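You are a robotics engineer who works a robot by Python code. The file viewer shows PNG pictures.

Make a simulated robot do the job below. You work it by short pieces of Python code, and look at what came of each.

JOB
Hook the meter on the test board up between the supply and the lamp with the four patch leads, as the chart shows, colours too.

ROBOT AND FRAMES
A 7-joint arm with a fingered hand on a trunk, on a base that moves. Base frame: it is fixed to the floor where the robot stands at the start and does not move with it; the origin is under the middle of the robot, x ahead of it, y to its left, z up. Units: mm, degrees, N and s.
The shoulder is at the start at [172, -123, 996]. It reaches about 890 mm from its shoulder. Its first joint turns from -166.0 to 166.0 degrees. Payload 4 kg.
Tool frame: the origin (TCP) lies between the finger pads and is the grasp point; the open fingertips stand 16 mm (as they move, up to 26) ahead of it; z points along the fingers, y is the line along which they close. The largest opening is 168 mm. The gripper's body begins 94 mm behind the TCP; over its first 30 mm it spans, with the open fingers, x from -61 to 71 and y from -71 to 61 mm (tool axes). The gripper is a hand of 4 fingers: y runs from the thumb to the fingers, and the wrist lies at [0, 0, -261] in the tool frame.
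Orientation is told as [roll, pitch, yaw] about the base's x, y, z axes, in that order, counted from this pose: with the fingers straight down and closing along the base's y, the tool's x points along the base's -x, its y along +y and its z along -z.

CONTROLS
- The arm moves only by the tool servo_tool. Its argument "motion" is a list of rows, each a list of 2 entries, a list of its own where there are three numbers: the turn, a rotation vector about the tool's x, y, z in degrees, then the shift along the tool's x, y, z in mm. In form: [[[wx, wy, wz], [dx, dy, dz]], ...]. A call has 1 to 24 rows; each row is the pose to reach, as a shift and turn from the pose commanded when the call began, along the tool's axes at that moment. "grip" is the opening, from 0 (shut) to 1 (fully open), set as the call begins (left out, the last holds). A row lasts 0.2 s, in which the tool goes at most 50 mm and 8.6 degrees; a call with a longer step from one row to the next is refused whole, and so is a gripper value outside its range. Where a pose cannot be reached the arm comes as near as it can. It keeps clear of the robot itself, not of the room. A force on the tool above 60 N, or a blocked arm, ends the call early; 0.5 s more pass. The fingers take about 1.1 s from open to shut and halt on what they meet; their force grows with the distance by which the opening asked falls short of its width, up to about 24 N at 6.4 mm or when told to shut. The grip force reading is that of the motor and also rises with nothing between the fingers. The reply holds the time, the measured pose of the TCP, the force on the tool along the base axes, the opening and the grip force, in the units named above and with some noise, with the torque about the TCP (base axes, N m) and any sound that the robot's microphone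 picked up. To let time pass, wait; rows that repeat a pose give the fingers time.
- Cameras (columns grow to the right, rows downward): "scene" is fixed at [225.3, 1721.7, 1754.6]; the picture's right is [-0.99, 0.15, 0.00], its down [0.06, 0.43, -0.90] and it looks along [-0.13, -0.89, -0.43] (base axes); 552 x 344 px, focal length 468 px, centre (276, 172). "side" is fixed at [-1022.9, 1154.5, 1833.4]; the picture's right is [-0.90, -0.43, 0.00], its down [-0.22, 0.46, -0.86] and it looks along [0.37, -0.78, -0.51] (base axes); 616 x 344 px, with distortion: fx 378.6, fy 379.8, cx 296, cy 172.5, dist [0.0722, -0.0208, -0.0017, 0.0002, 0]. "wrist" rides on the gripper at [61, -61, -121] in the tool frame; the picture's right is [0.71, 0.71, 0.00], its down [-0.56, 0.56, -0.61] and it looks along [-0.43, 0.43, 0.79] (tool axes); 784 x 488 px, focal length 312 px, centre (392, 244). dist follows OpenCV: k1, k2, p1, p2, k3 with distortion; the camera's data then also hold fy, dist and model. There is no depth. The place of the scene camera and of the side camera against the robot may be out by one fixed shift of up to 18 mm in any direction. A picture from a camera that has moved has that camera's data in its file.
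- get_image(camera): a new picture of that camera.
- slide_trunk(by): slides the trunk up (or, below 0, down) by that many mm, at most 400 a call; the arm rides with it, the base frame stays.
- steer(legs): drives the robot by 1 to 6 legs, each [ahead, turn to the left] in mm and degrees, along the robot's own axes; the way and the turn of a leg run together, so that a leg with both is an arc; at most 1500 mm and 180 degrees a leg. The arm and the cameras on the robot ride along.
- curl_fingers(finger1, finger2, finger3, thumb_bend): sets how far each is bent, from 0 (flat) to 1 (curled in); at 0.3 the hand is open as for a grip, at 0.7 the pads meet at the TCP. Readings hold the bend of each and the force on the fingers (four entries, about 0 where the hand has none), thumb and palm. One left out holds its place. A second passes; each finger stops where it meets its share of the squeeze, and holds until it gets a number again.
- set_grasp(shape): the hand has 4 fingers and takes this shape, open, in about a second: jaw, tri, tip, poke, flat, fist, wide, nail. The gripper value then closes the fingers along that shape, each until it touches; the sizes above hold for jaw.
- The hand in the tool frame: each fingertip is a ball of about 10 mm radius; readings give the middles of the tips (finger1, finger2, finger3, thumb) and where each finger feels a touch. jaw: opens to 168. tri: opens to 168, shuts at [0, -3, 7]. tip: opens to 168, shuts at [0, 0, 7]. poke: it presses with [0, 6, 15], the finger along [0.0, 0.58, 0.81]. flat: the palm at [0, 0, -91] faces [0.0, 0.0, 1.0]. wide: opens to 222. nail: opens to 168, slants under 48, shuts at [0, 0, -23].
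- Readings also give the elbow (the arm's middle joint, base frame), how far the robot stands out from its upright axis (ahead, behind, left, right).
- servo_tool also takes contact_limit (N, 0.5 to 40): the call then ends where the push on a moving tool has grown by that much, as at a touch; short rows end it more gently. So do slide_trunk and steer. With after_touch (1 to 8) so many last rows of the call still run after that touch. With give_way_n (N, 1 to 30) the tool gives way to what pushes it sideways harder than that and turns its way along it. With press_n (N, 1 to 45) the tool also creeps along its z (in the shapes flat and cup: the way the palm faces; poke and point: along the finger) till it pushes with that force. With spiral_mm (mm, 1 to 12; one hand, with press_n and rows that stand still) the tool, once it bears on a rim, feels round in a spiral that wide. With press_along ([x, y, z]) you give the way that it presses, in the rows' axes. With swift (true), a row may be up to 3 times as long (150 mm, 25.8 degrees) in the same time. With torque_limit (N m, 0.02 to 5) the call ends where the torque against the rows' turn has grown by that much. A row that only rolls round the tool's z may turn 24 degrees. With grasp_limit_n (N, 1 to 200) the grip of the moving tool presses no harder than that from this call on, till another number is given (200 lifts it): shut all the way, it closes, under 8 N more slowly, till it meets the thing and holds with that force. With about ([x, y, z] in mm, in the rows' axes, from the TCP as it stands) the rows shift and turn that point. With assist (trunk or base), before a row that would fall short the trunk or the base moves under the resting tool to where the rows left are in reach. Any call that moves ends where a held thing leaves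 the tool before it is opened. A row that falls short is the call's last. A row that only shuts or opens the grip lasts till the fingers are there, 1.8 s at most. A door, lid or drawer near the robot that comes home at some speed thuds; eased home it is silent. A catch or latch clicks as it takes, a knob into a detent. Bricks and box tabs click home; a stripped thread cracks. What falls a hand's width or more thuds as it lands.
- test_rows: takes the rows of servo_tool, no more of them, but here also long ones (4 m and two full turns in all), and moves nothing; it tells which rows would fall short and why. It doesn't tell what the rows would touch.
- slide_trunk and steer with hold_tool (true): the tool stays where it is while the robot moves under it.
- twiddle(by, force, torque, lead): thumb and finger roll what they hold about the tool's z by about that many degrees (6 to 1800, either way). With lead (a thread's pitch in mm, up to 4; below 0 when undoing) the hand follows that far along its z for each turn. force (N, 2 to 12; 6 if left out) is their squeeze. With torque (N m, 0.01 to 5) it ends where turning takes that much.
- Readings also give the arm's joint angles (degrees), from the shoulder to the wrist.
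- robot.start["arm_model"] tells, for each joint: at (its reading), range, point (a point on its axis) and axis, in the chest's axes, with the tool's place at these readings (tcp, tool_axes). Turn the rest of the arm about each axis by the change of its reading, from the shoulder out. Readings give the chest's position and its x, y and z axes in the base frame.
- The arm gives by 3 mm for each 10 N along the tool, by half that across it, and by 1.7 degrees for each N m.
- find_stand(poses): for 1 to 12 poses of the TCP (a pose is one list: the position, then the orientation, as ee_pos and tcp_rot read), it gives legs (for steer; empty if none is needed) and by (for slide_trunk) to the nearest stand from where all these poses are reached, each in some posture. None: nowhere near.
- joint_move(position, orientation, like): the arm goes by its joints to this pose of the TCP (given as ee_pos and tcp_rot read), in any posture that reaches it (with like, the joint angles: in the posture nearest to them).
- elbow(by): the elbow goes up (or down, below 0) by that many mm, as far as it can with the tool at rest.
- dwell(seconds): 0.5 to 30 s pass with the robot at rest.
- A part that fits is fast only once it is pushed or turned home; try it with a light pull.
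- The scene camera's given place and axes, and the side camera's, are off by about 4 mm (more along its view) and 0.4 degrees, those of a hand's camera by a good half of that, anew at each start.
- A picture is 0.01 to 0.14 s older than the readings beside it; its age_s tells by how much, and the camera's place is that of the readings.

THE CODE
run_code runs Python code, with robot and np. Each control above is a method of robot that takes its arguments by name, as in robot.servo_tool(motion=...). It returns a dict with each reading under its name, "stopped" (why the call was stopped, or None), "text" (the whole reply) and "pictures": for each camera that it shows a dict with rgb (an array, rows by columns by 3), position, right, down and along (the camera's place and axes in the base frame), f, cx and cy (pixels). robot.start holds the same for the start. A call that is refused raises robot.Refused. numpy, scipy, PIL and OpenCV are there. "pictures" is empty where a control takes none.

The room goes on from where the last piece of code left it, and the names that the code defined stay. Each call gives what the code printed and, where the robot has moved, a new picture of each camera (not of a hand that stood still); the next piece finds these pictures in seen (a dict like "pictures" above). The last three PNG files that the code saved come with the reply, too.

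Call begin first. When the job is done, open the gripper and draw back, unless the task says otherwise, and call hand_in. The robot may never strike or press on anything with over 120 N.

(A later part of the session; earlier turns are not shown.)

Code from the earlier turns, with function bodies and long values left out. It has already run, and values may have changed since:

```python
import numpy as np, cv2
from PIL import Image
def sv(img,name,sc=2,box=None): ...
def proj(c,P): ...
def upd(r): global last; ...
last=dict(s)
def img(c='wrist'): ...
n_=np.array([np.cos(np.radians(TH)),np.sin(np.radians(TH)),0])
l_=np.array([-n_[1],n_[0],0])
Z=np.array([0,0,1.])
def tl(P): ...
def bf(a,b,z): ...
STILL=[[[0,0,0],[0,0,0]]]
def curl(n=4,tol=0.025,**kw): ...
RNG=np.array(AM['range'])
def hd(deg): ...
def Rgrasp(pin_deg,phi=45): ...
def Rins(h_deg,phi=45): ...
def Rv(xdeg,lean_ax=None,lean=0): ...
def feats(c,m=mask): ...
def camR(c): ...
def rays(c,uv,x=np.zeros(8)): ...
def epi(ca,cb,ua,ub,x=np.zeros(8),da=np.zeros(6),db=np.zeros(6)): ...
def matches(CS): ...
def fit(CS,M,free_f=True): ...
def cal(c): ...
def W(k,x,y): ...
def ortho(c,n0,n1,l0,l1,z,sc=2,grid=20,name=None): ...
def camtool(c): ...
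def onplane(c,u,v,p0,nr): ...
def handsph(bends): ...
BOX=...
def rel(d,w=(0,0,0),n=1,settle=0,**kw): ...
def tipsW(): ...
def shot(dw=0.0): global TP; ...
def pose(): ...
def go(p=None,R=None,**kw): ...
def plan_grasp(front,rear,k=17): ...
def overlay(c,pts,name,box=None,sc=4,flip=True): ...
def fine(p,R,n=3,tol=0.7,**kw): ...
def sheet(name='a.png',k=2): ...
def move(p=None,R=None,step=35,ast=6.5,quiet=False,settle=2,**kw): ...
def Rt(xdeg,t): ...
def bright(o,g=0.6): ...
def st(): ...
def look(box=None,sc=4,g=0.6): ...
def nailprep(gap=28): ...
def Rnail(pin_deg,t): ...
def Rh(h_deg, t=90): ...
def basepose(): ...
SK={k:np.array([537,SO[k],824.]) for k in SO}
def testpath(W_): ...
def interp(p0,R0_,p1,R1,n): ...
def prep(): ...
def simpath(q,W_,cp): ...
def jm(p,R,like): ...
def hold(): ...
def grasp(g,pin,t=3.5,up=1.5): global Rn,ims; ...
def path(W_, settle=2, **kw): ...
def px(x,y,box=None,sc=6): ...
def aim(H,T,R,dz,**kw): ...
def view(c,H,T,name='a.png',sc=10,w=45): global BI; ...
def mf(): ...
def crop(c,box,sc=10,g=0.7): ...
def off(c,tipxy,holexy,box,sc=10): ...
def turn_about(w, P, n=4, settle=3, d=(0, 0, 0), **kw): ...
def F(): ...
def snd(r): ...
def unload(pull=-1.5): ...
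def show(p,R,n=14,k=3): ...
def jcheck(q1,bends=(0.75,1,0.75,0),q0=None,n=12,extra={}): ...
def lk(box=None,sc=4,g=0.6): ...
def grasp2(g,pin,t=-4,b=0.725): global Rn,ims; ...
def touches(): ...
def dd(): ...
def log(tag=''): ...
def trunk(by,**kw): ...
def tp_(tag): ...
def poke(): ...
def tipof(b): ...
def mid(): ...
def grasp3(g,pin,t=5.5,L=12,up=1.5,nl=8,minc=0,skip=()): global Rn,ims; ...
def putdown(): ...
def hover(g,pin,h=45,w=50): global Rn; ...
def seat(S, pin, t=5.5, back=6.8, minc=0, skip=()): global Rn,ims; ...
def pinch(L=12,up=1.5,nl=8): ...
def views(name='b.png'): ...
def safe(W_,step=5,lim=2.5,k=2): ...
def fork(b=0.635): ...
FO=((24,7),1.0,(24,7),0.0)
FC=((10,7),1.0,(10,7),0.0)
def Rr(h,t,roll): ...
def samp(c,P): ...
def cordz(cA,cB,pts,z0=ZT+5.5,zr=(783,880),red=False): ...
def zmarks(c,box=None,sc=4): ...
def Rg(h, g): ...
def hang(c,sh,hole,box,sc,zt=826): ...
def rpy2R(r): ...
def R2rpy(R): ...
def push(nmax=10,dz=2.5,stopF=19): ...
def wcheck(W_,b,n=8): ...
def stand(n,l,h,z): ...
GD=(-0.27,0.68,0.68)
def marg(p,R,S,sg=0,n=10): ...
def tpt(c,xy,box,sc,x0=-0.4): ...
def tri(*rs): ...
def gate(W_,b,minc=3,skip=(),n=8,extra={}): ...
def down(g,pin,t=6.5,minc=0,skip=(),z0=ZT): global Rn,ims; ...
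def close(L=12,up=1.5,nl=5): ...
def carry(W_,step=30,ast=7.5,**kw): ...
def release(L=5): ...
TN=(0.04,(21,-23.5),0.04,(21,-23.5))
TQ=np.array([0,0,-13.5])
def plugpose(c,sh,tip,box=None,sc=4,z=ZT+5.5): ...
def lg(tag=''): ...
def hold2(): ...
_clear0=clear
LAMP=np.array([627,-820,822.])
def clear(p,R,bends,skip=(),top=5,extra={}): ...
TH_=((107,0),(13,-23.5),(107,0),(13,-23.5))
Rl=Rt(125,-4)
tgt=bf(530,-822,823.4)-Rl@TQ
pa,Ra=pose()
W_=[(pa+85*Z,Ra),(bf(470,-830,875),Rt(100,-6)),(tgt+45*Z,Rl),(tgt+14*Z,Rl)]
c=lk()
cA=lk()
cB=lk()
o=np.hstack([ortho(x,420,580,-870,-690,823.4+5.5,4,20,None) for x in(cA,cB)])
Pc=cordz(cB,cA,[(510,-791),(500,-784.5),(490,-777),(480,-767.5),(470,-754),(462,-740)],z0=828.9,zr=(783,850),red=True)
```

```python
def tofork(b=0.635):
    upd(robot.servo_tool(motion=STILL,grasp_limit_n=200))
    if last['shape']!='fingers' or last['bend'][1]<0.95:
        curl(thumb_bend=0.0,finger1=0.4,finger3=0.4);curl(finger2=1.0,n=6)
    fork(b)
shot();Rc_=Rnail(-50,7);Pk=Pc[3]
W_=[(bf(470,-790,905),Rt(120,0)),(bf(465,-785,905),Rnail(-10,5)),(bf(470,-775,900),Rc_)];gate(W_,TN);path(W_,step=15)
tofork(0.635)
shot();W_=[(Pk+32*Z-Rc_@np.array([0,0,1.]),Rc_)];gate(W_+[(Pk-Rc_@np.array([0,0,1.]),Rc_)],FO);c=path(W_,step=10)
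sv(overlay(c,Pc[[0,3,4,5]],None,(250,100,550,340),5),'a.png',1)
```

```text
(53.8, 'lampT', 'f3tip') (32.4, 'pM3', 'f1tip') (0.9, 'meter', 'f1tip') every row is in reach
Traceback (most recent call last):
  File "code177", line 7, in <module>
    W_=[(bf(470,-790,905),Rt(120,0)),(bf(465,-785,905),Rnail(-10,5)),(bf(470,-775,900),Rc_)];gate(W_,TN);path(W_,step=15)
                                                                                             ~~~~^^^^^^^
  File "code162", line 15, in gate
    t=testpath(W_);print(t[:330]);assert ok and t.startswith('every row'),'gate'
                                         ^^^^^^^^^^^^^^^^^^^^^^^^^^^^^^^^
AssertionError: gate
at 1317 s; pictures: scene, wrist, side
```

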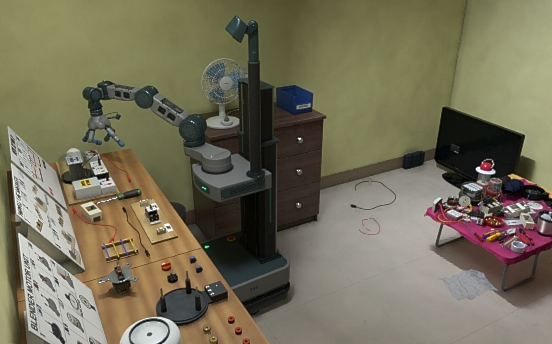

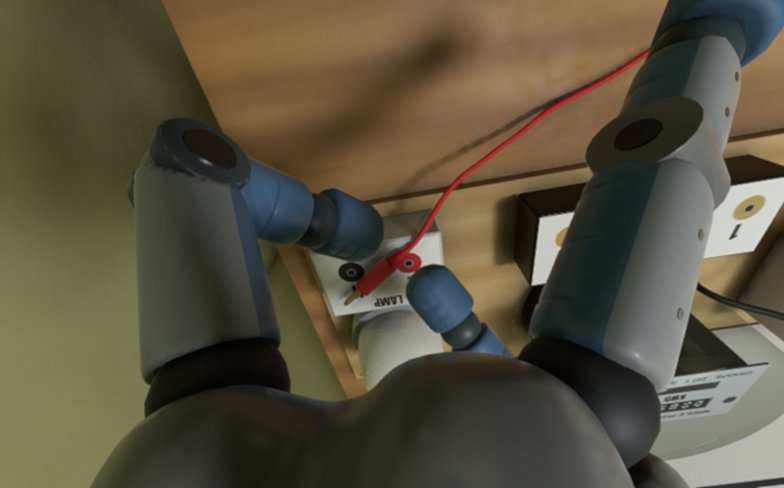

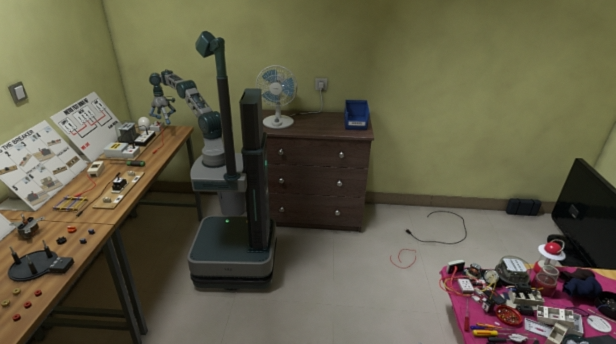

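```python
W_=[(bf(460,-790,905),Rt(120,0))];gate(W_,TN);path(W_,step=15)
tofork(0.635)
shot();W_=[(bf(465,-785,900),Rnail(-10,5)),(bf(475,-775,885),Rc_),(Pk+32*Z-Rc_@np.array([0,0,1.]),Rc_)];gate(W_+[(Pk-Rc_@np.array([0,0,1.]),Rc_)],FO);c=path(W_,step=12)
sv(overlay(c,Pc[[0,3,4,5]],None,(250,100,550,340),5),'a.png',1)
```

```text
(53.8, 'lampT', 'f3tip') every row is in reach
at [ 460.79 -787.73  906.65] err [0.79 2.27 1.65] 0.2 q [ 84. -43.  44.  46. -64.  90.  -4.] hold 0.0 chest 968.4
fingers gap 155.2 bend [0.14, 0.72, 0.4, 0.0] tips [[113.5, -0.3, -2.9], [0.1, 21.5, -23.4], [-73.2, 0.0, 7.0], [-0.2, -126.8, -14.4]] gf 0.0 [0.0, 0.0, 0.1, 0.0, 0.0, 0.0]
fingers gap 155.1 bend [0.14, 0.98, 0.4, 0.0] tips [[113.5, -0.3, -2.9], [-0.3, -21.4, -49.1], [-73.2, 0.0, 7.0], [0.3, -125.9, -15.4]] gf 0.1 [0.0, 0.0, 0.0, 0.0, 0.0, 0.0]
fingers gap 118.7 bend [0.57, 1.0, 0.57, 0.0] tips [[37.7, 0.1, 6.5], [0.3, -23.7, -51.9], [-36.7, -0.8, 6.7], [0.3, -125.9, -15.4]] gf 0.1 [0.0, 0.0, 0.0, 0.0, 0.0, 0.0]
fingers gap 115.6 bend [0.63, 1.0, 0.63, 0.0] tips [[25.2, 0.9, 6.7], [0.3, -23.7, -51.9], [-24.6, 0.3, 7.1], [0.3, -125.9, -15.4]] gf 0.1 [0.0, 0.0, 0.0, 0.1, 0.1, 0.0]
(72.6, 'lampT', 'f1tip') (50.3, 'lampT', 'f1tip') (24.4, 'lampT', 'f1tip') (11.0, 'board', 'f1tip') every row is in reach
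at [ 487.11 -766.33  847.78] err [ 0.34 -1.05 -0.72] 0.3 q [ 77. -43.  42.  61. -18.  83.  36.] hold 0.0 chest 968.4
at 1336 s; pictures: scene, wrist, side, a.png
```

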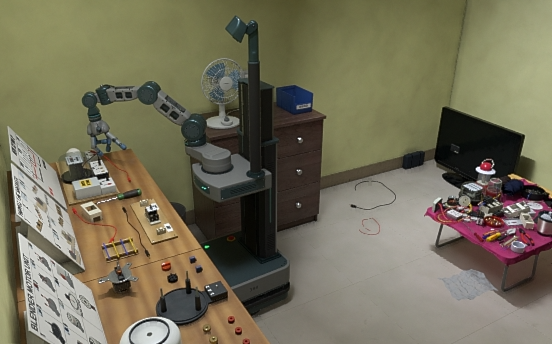

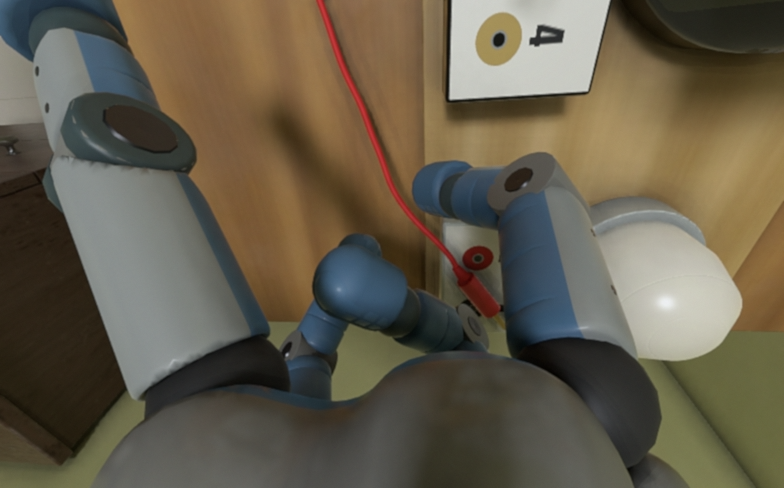

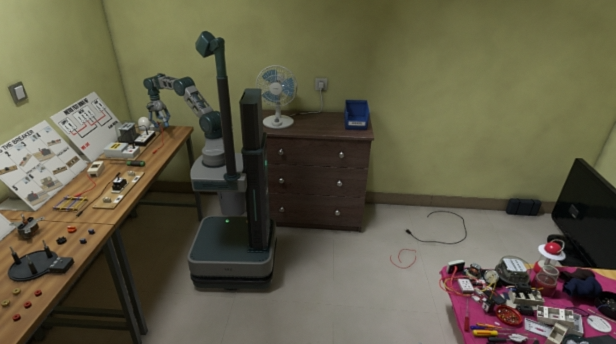

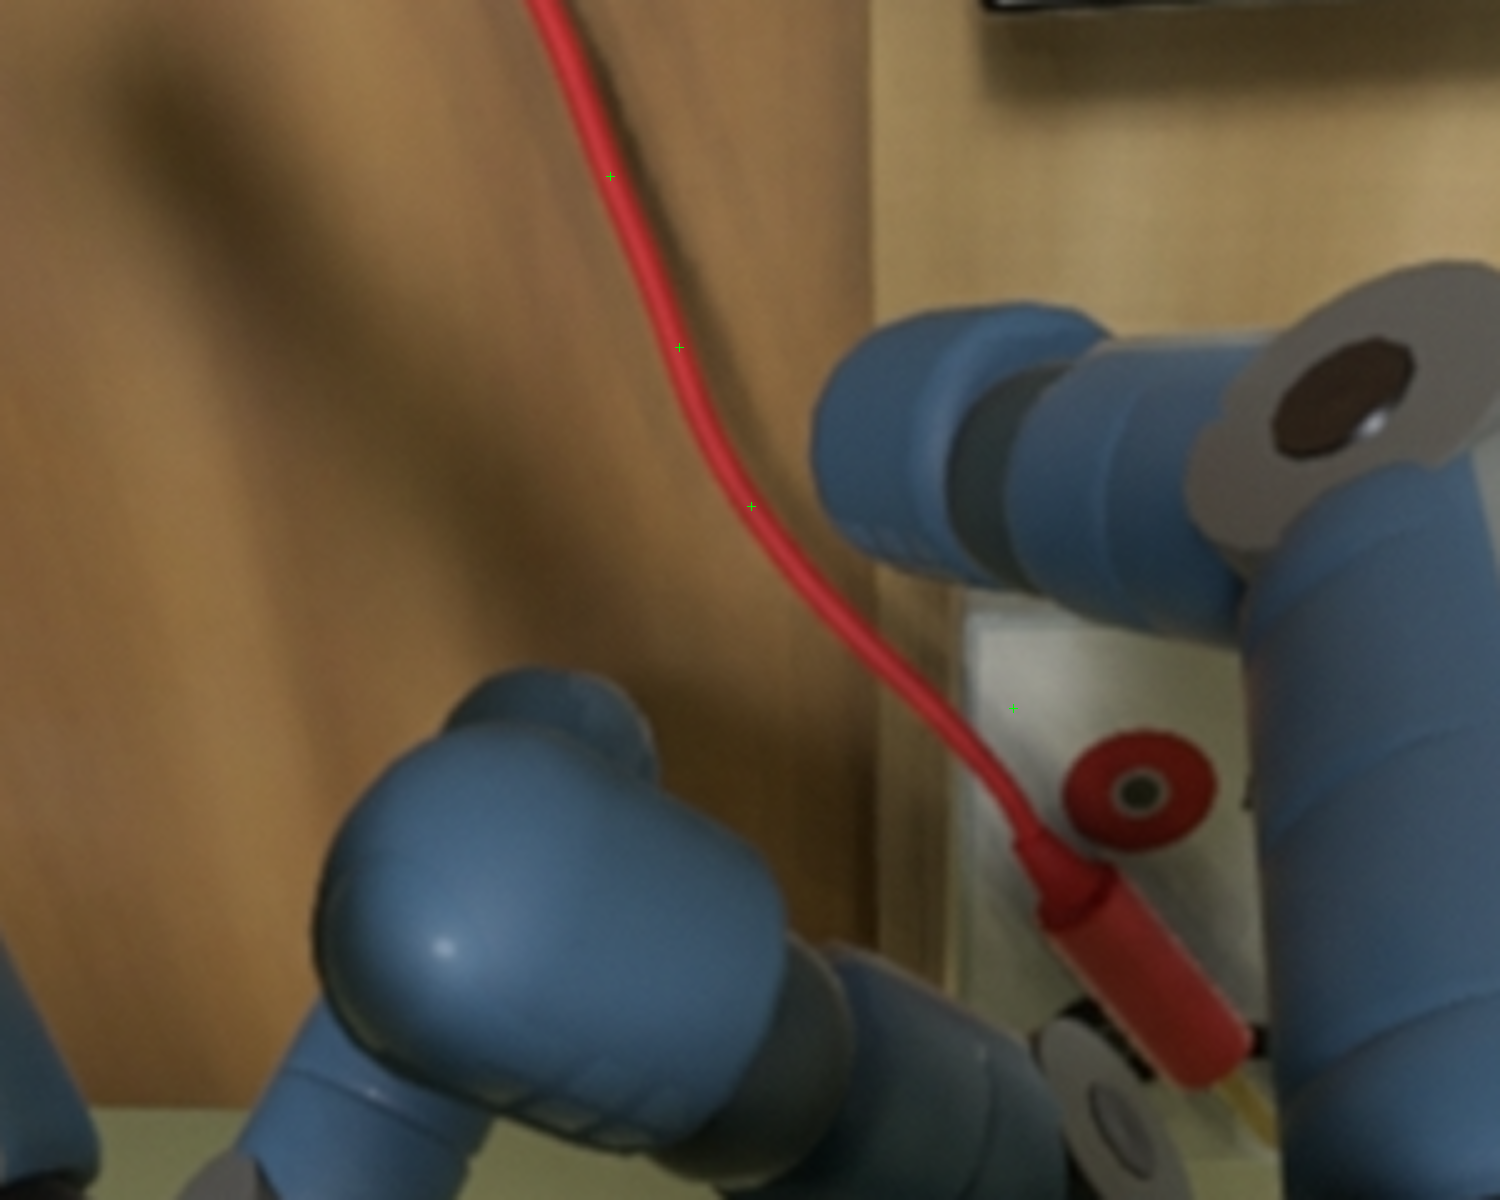

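```python
ims=[]
r=trunk(-33,contact_limit=2);print(r['stopped']);c=lk();print((c['tR'].T@(Pk-c['tp'])).round(1))
curl(finger1=0.68,finger3=0.68,tol=0.01);upd(robot.curl_fingers(finger1=0.72,finger3=0.72));upd(robot.dwell(seconds=0.6));c=lk()
trunk(15);c=lk();trunk(20);c=lk();sheet();sv(c['rgb'],'b.png',2)
```

```text
None
  tips [[25.2, 0.9, 6.7], [0.3, -23.7, -51.9], [-23.9, 0.2, 7.2], [0.3, -125.9, -15.4]] ff [0.0, 0.0, 0.0, 0.0, 0.0] gf 0.1 F [0.4, -0.6, 0.2] None 
  touch 
[ 1.1 -1.4 -0.5]
fingers gap 114.1 bend [0.68, 1.0, 0.68, 0.0] tips [[14.4, 0.1, 6.7], [0.3, -23.7, -51.9], [-13.3, -0.1, 7.2], [0.3, -125.9, -15.4]] gf 0.1 [0.0, 0.1, 0.0, 0.1, 0.0, 0.0]
  tips [[9.8, 0.3, 6.4], [0.3, -23.7, -51.9], [-9.0, 0.5, 6.0], [0.3, -125.9, -15.4]] ff [0.0, 0.0, 0.1, 0.0, 0.0] gf 0.0 F [-0.1, -1.0, 0.5] [-0.29, -0.09, -0.27] 
  touch 
  tips [[9.8, 0.3, 6.4], [0.3, -23.7, -51.9], [-9.0, 0.5, 6.0], [0.3, -125.9, -15.4]] ff [0.0, 0.1, 0.0, 0.1, 0.1] gf 0.1 F [0.5, 0.6, -0.4] None 
  touch 
  tips [[9.8, 0.3, 6.4], [0.3, -23.7, -51.9], [-9.0, 0.5, 6.0], [0.3, -125.9, -15.4]] ff [0.0, 0.0, 0.0, 0.1, 0.1] gf 0.1 F [-0.7, -0.1, 0.1] None 
  touch
at 1343 s; pictures: scene, wrist, side, a.png, b.png
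```

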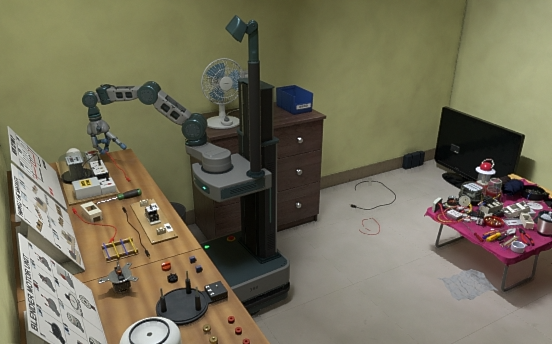

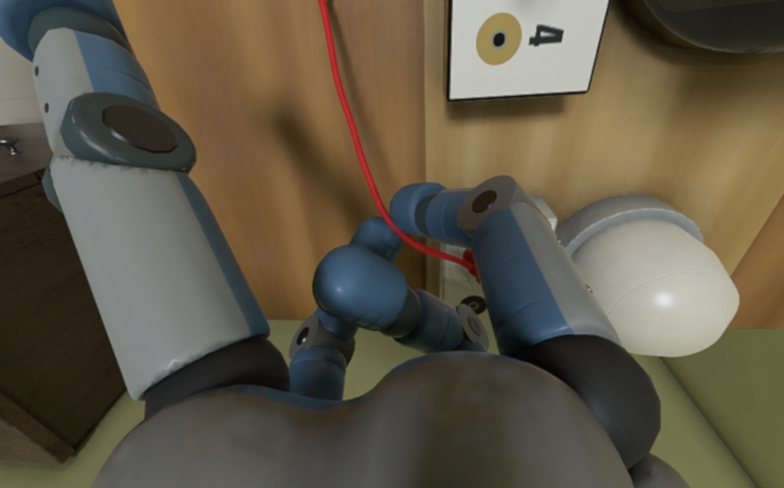

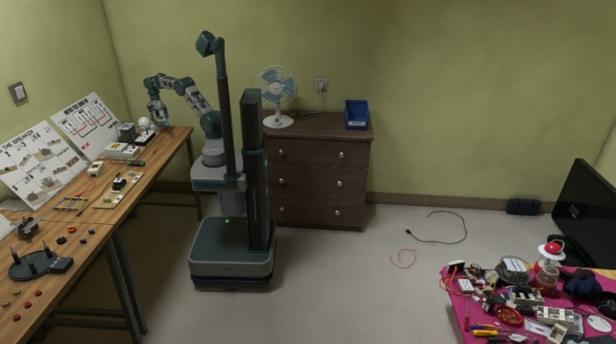

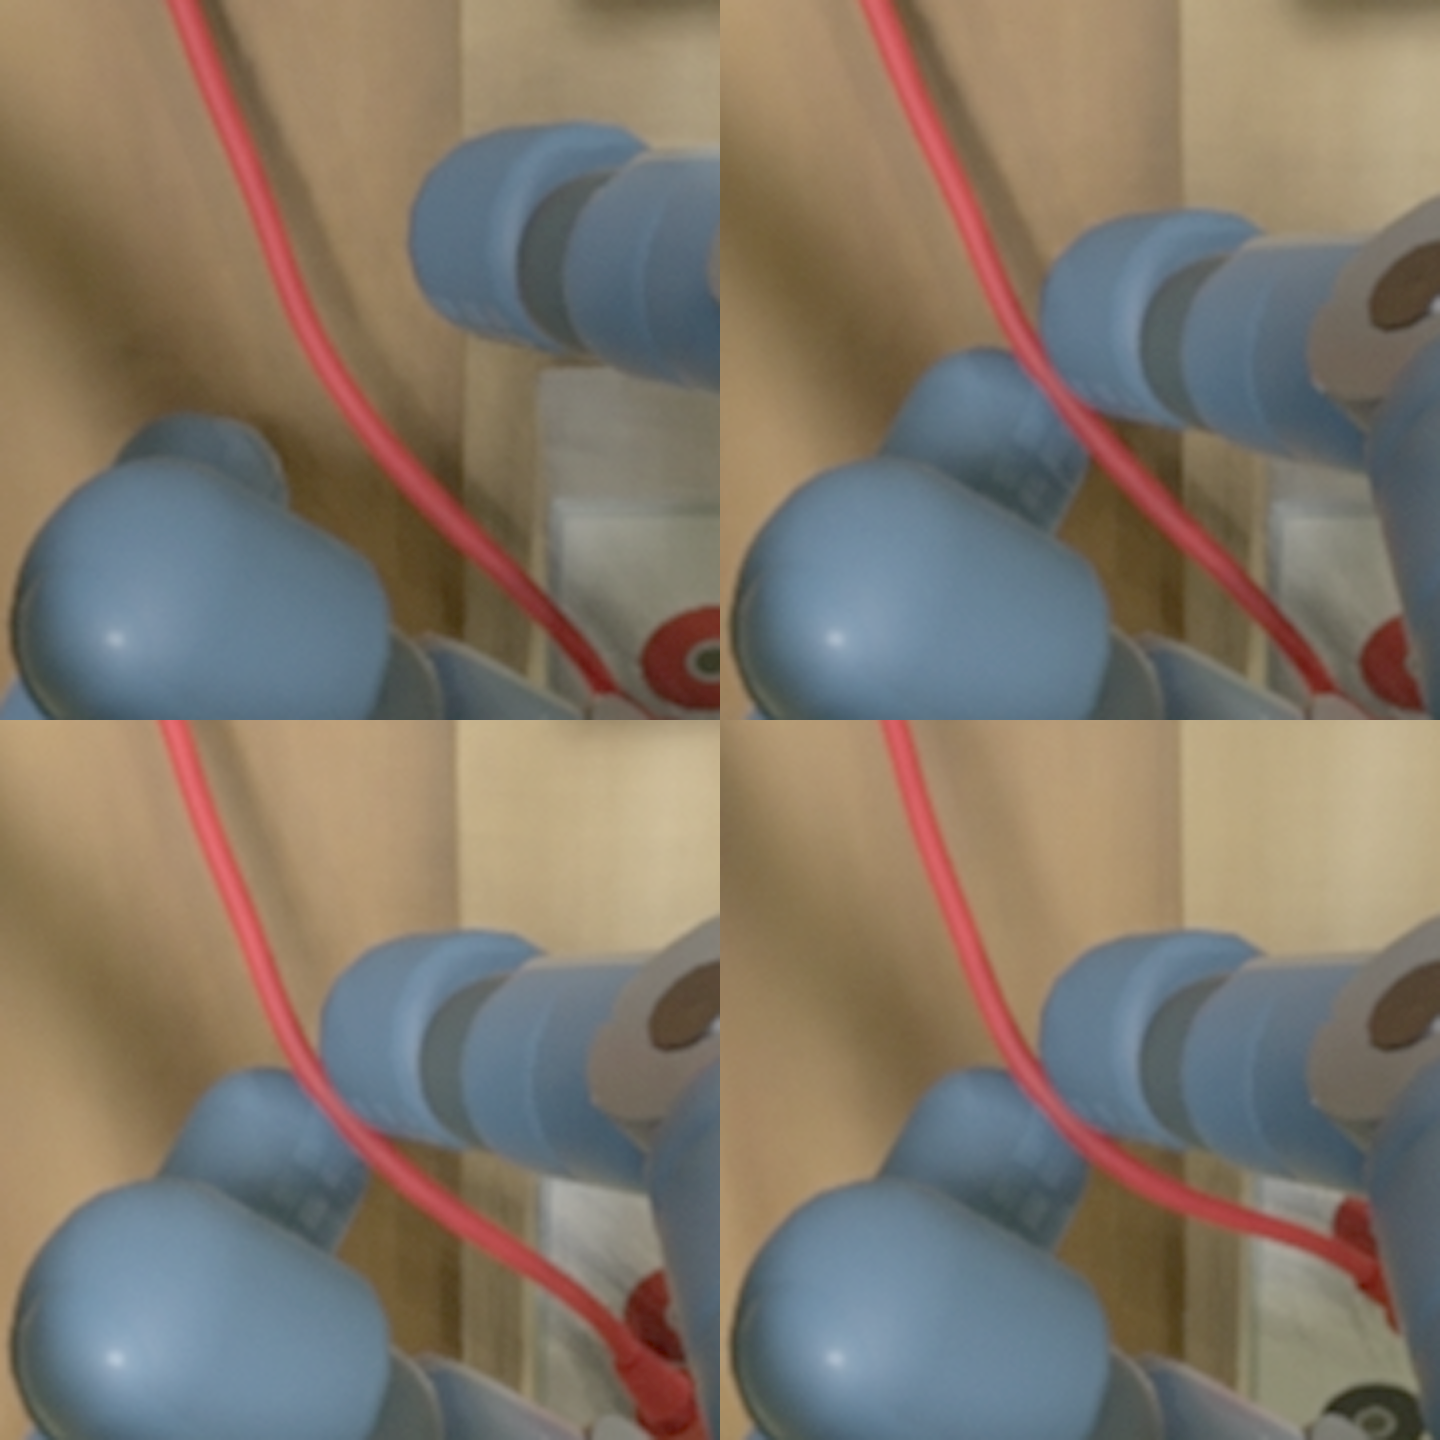

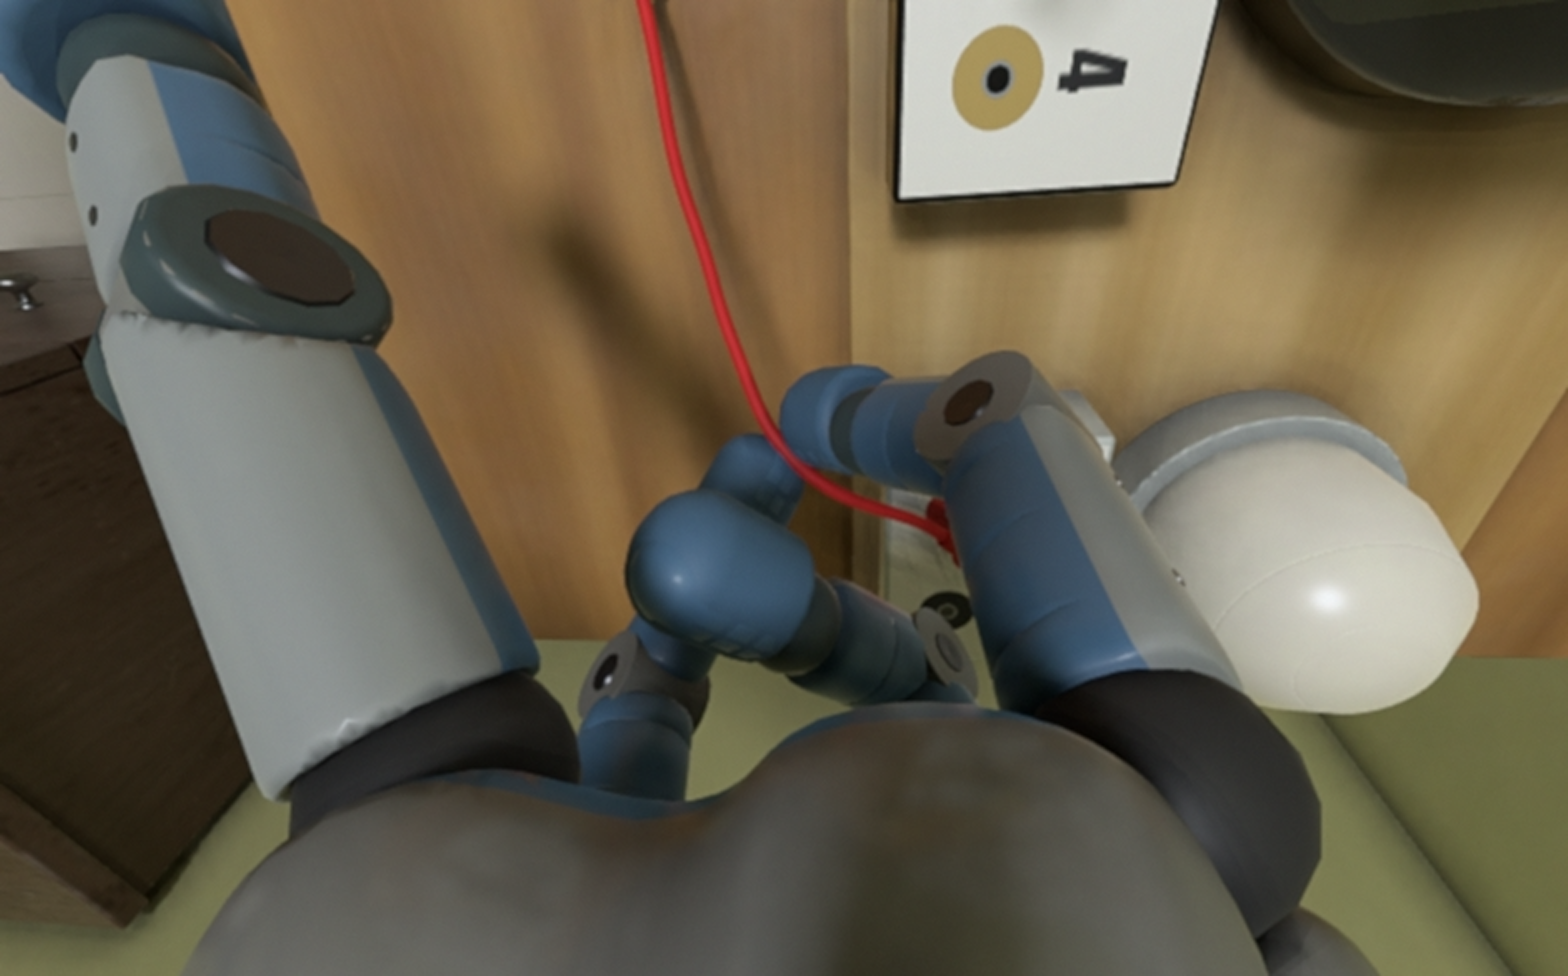

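```python
b=basepose()
for h in(120,100,80,60,40):
    R=Rg(h,GD);p=bf(530,-805,955)
    print(h,clear(p-20*Z,R,FC,top=2),[marg(p,R,stand(*b,z),1,n=6) for z in(1060,)])
```

```text
120 [(87.2, 'lamp', 'f1tip'), (94.0, 'lampT', 'f3tip')] [None]
100 [(85.4, 'lamp', 'f1tip'), (94.0, 'lampT', 'f3tip')] [None]
80 [(84.5, 'lamp', 'f1tip'), (94.0, 'lampT', 'f3tip')] [None]
60 [(84.6, 'lamp', 'f1tip'), (94.0, 'lampT', 'f3tip')] [(16, [64, 4, 44, 77, -68, 38, 118])]
40 [(85.7, 'lamp', 'f1tip'), (94.0, 'lampT', 'f3tip')] [None]
at 1343 s; pictures: none, as the robot has not moved
```

```python
print(RNG.tolist(),b)
for nn in(b[0],-110):
  for h in(90,70,50,30,10):
    R=Rg(h,GD);p=bf(530,-805,955)
    print(round(nn),h,[marg(p,R,stand(nn,b[1],b[2],z),1,n=14) for z in(1080,)])
```

```text
[[-164.0, 164.0], [-135.0, 135.0], [-84.0, 118.0], [2.0, 147.0], [-84.0, 84.0], [-115.0, 115.0], [-172.0, 172.0]] [ -20.77 -392.31    2.5 ]
-21 90 [None]
-21 70 [None]
-21 50 [(32, [85, -27, 39, 88, -52, 26, 118])]
-21 30 [(36, [79, -25, 25, 111, -35, 8, 124])]
-21 10 [(46, [-4, 82, 31, 100, -38, 13, 124])]
-110 90 [None]
-110 70 [None]
-110 50 [(30, [60, -2, 47, 74, -54, 29, 124])]
-110 30 [(44, [40, 21, 33, 98, -40, 15, 124])]
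-110 10 [(38, [6, 57, 33, 97, -29, 10, 134])]
at 1343 s; pictures: none, as the robot has not moved
```

```python
shot();rel(15*Z+12*n_-18*l_,n=5,settle=1)
trunk(45);trunk(45);c=shot();print(tl(c['tp']),last['chest position'])
Rd=Rg(45,GD)
W_=[(bf(505,-795,962),Rnail(-95,15)),(bf(512,-802,968),Rg(55,(-0.15,0.5,0.85))),(bf(517,-808,972),Rd)]
gate(W_,FC);ims=[]
for w in W_:
    c=path([w],step=5,settle=3);ims.append(crop(c,(330,150,540,360),3.43,0.6))
upd(robot.dwell(seconds=2));c=shot();ims.append(crop(c,(330,150,540,360),3.43,0.6));sheet();views()
```

```text
[ 498.08 -787.04  954.78] [122.7, -375.6, 1056.9]
(93.3, 'pM3', 'f4tip') (97.8, 'pM3', 'f4tip') (120.7, 'lamp', 'f1tip') would fall short: row 2, 3 (row 2: joint 5, 6 at its end (1 is at the shoulder); short by 5.0 mm and 14.0 degrees; another posture of the arm reaches the last pose; with assist the robot looks for a place from which the rows are in reach)
Traceback (most recent call last):
  File "code182", line 5, in <module>
    gate(W_,FC);ims=[]
    ~~~~^^^^^^^
  File "code162", line 15, in gate
    t=testpath(W_);print(t[:330]);assert ok and t.startswith('every row'),'gate'
                                         ^^^^^^^^^^^^^^^^^^^^^^^^^^^^^^^^
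AssertionError: gate
at 1347 s; pictures: scene, wrist, side
```

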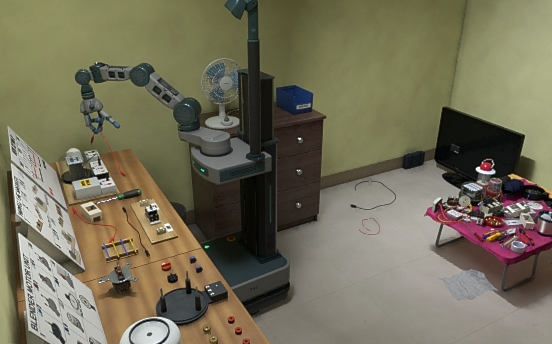

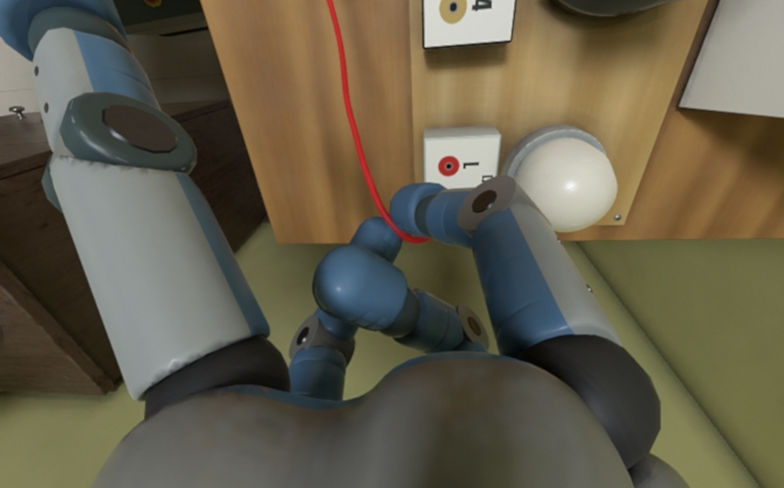

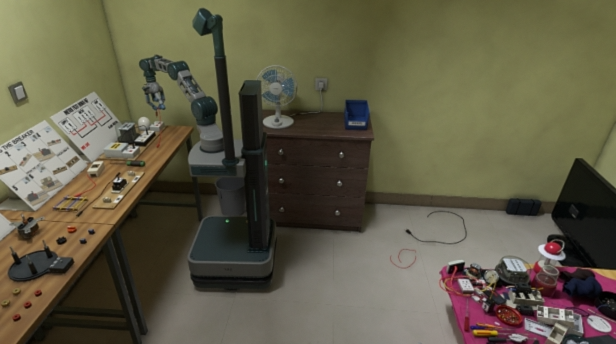

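```python
print(np.round(last['joint angles']),last['elbow'])
r=upd(robot.elbow(by=150));print(np.round(last['joint angles']),last['elbow']);shot()
for h in(45,35,25):
    Rd=Rg(h,GD)
    W_=[(bf(500,-795,960),Rnail(-95,7)),(bf(505,-800,962),Rnail(h-180,10)),(bf(512,-802,968),Rg(h,(-0.15,0.5,0.85))),(bf(517,-808,972),Rd)]
    print(h,testpath(W_)[:200])
```

```text
[ 65. -25.  42.  58. -26.  87.  38.] [498.1, -516.7, 1226.6]
[ 59. -19.  39.  64. -14.  84.  26.] [496.9, -502.8, 1241.5]
45 every row is in reach
35 every row is in reach
25 every row is in reach
at 1348 s; pictures: scene, wrist, side
```

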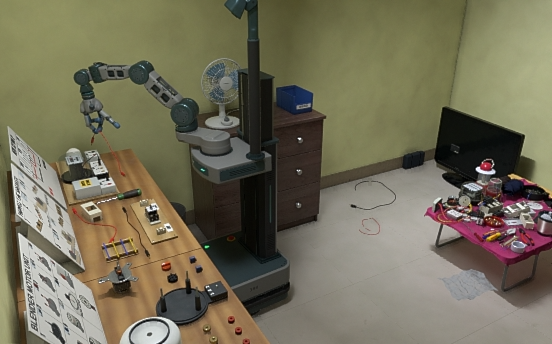

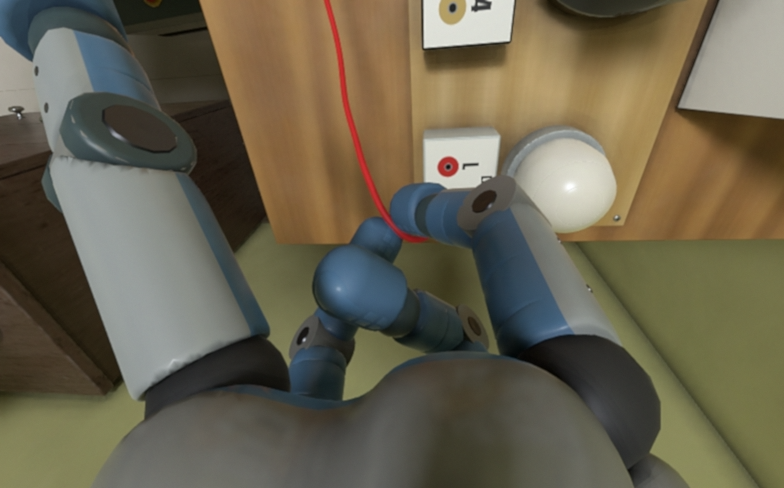

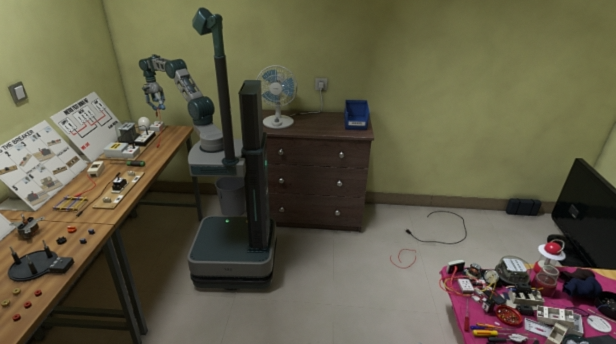

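```python
h=42;Rd=Rg(h,GD)
W_=[(bf(500,-795,960),Rnail(-95,7)),(bf(505,-800,962),Rnail(h-180,10)),(bf(512,-802,968),Rg(h,(-0.15,0.5,0.85))),(bf(517,-808,972),Rd)]
gate(W_,FC);ims=[]
for w in W_:
    c=path([w],step=5,settle=2);ims.append(crop(c,(330,150,540,360),3.43,0.6))
upd(robot.dwell(seconds=2));c=shot();ims[-1]=crop(c,(330,150,540,360),3.43,0.6);sheet();views()
```

```text
(75.8, 'pM3', 'f4tip') (75.6, 'pM3', 'f4tip') (91.6, 'meter', 'f4tip') (121.1, 'meter', 'f3tip') every row is in reach
at [ 500.48 -795.6   958.87] err [ 0.48 -0.6  -1.13] 0.2 q [ 45.   6.  37.  66. -31.  80.  77.] hold 0.0 chest 1059.0
at [ 504.25 -797.82  963.02] err [-0.75  2.18  1.02] 0.3 q [ 42.  14.  33.  73. -34.  72. 118.] hold 0.0 chest 1059.0
at [ 513.52 -804.11  968.56] err [ 1.52 -2.11  0.56] 0.4 q [ 48.  20.  30.  85. -53.  49. 122.] hold 0.0 chest 1059.0
at [ 514.79 -807.81  973.85] err [-2.21  0.19  1.85] 0.5 q [ 49.  26.  27. 100. -57.  30. 114.] hold 0.0 chest 1059.0
at 1359 s; pictures: scene, wrist, side, a.png, b.png
```

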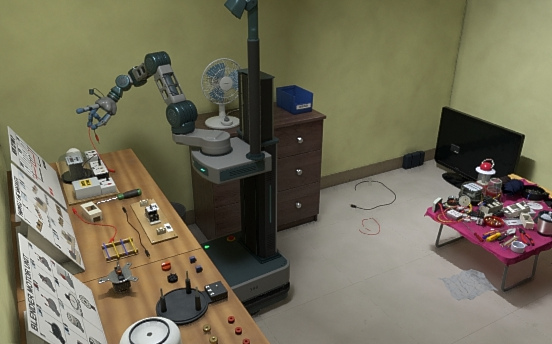

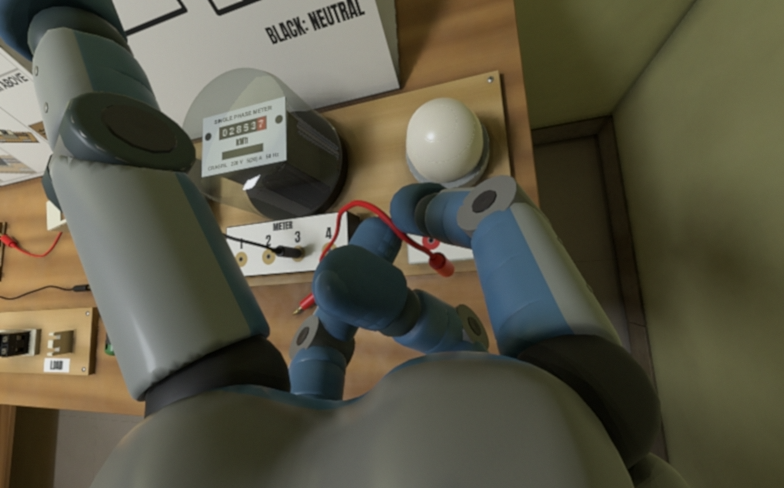

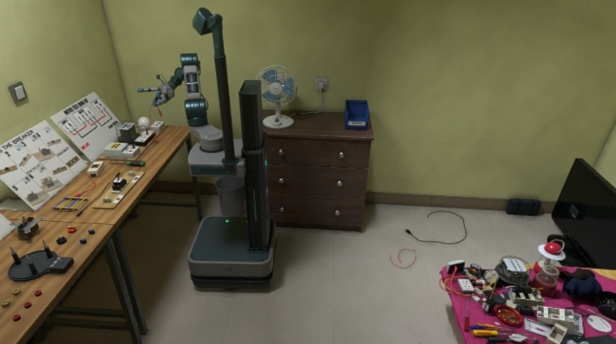

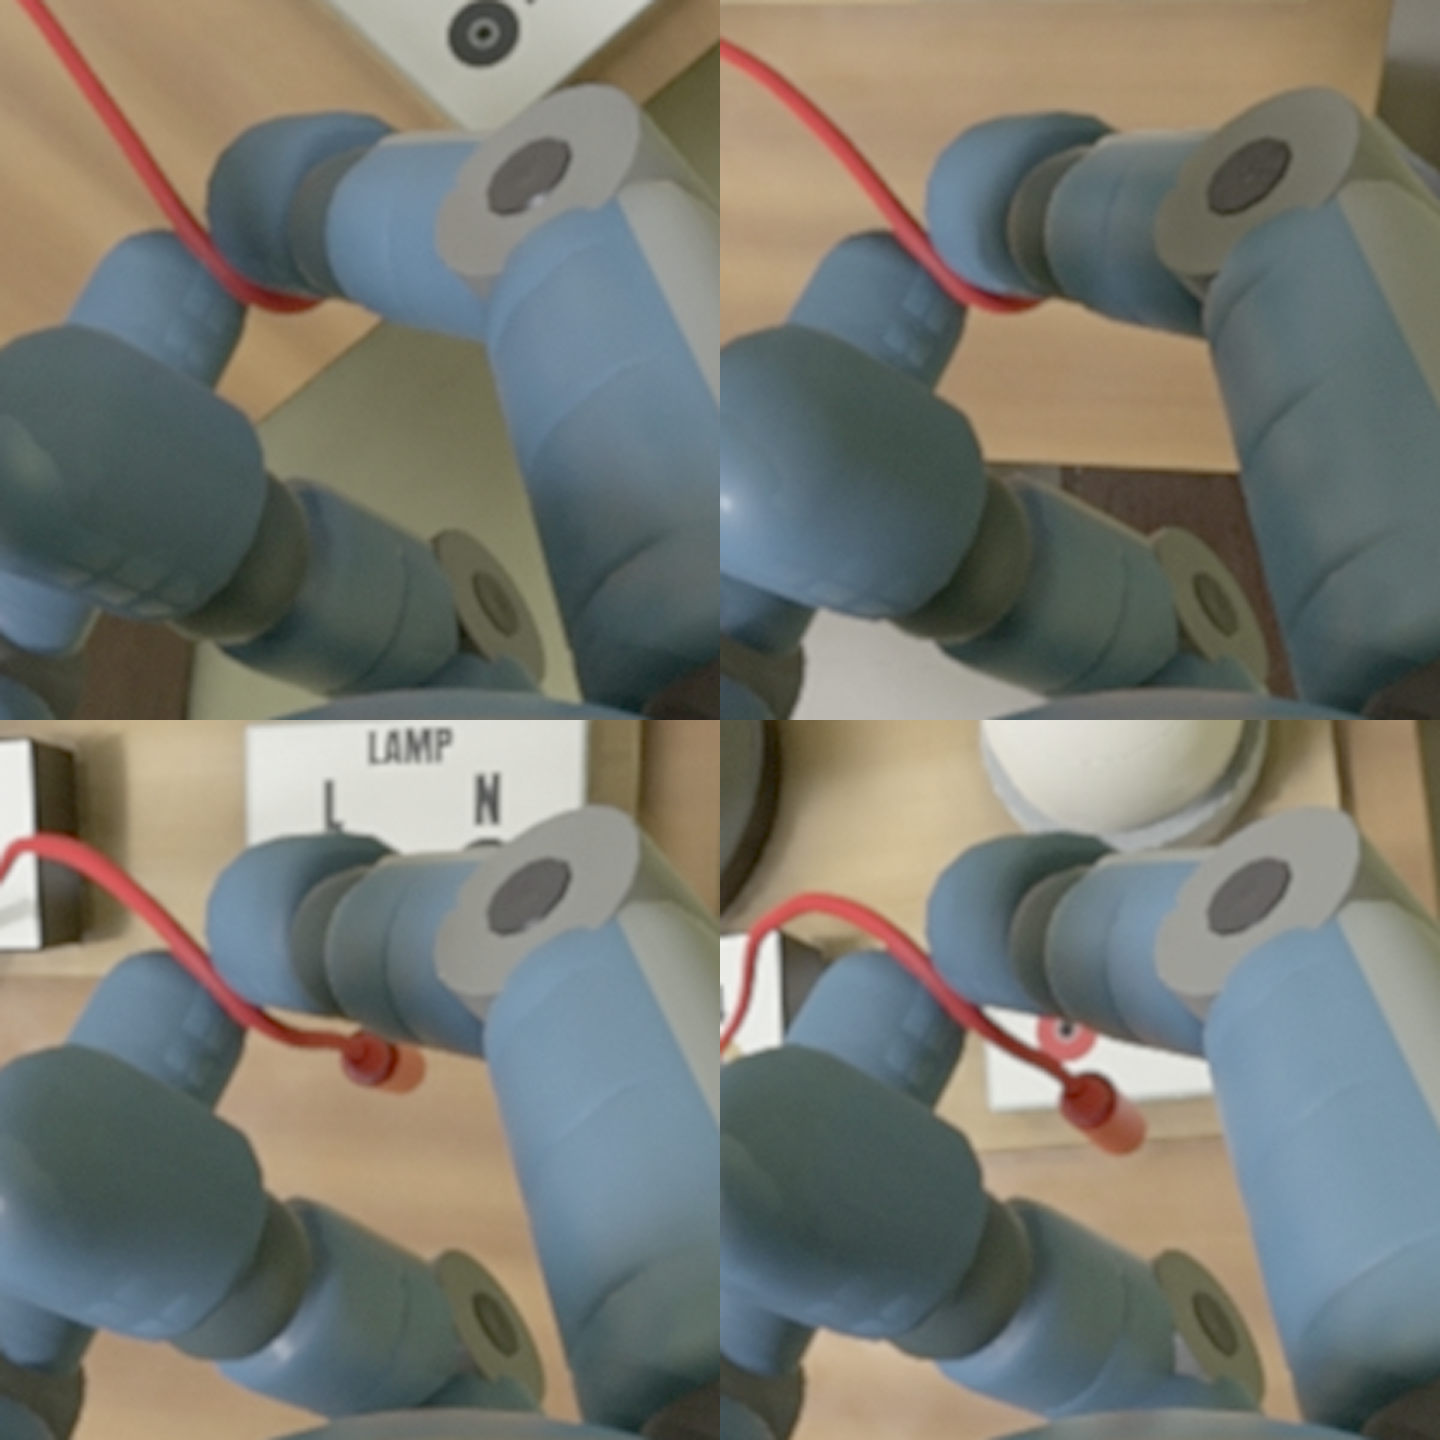

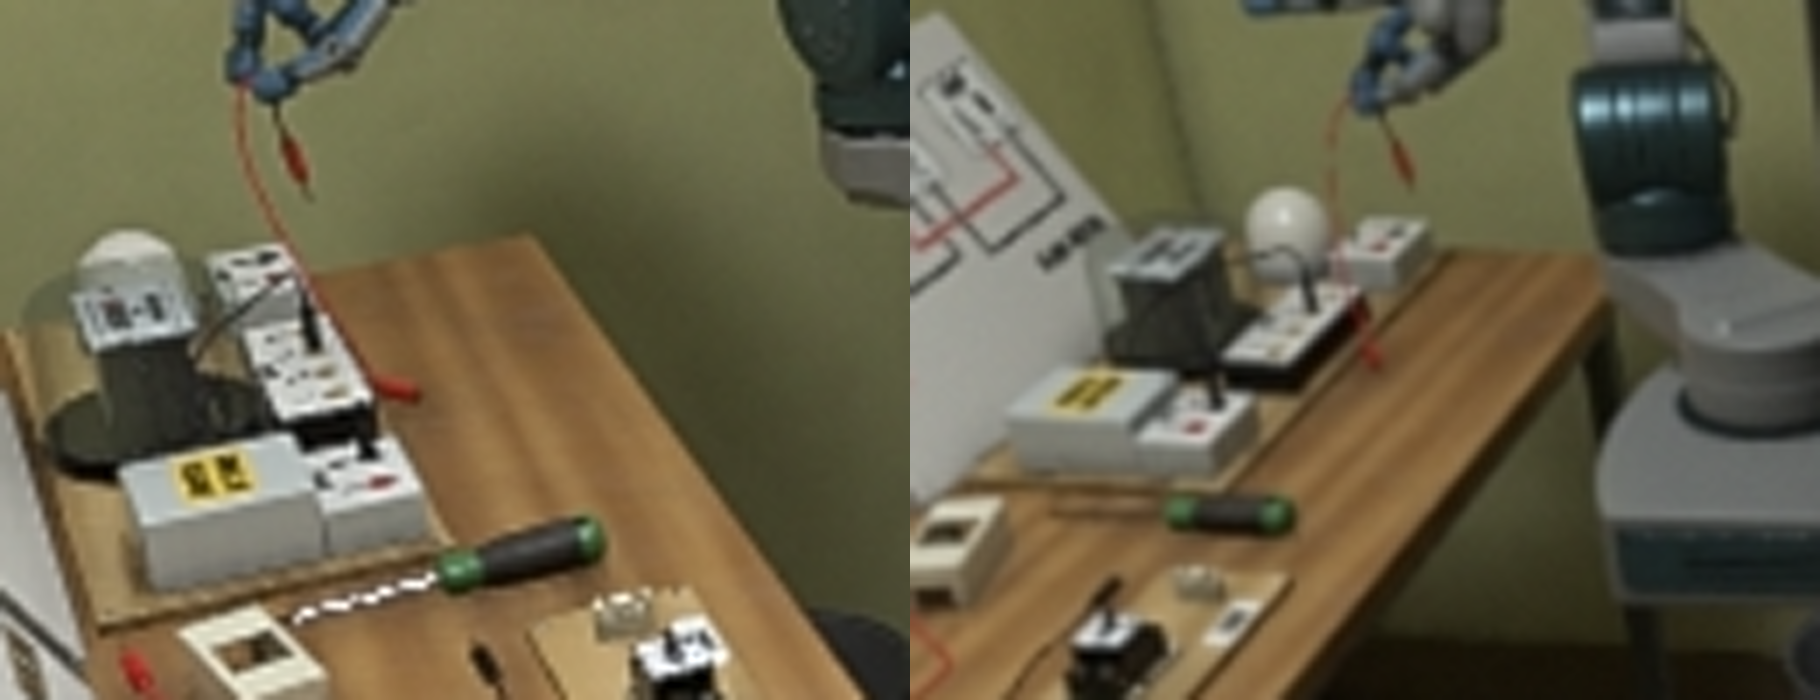

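```python
boxh=(410,235,470,295)
Image.fromarray(crop(c,boxh,16,0.6)).save('a.png')
sc_,sd_=img('scene'),img('side')
A=cv2.resize(np.ascontiguousarray(sc_['rgb'][110:155,75:115]),None,fx=20,fy=20,interpolation=cv2.INTER_CUBIC)
B=cv2.resize(np.ascontiguousarray(sd_['rgb'][85:130,140:180]),None,fx=20,fy=20,interpolation=cv2.INTER_CUBIC)
for im,cam,o in((A,sc_,(75,110)),(B,sd_,(140,85))):
    for t in tipsW()[[0,2]].tolist()+[SK['LL']]:
        u,v=proj(cam,bf(*t));cv2.drawMarker(im,(int((u-o[0])*20),int((v-o[1])*20)),(0,255,0),cv2.MARKER_CROSS,15,1)
Image.fromarray(np.hstack([A,B])).save('b.png')
```

```text
at 1359 s; pictures: a.png, b.png
```

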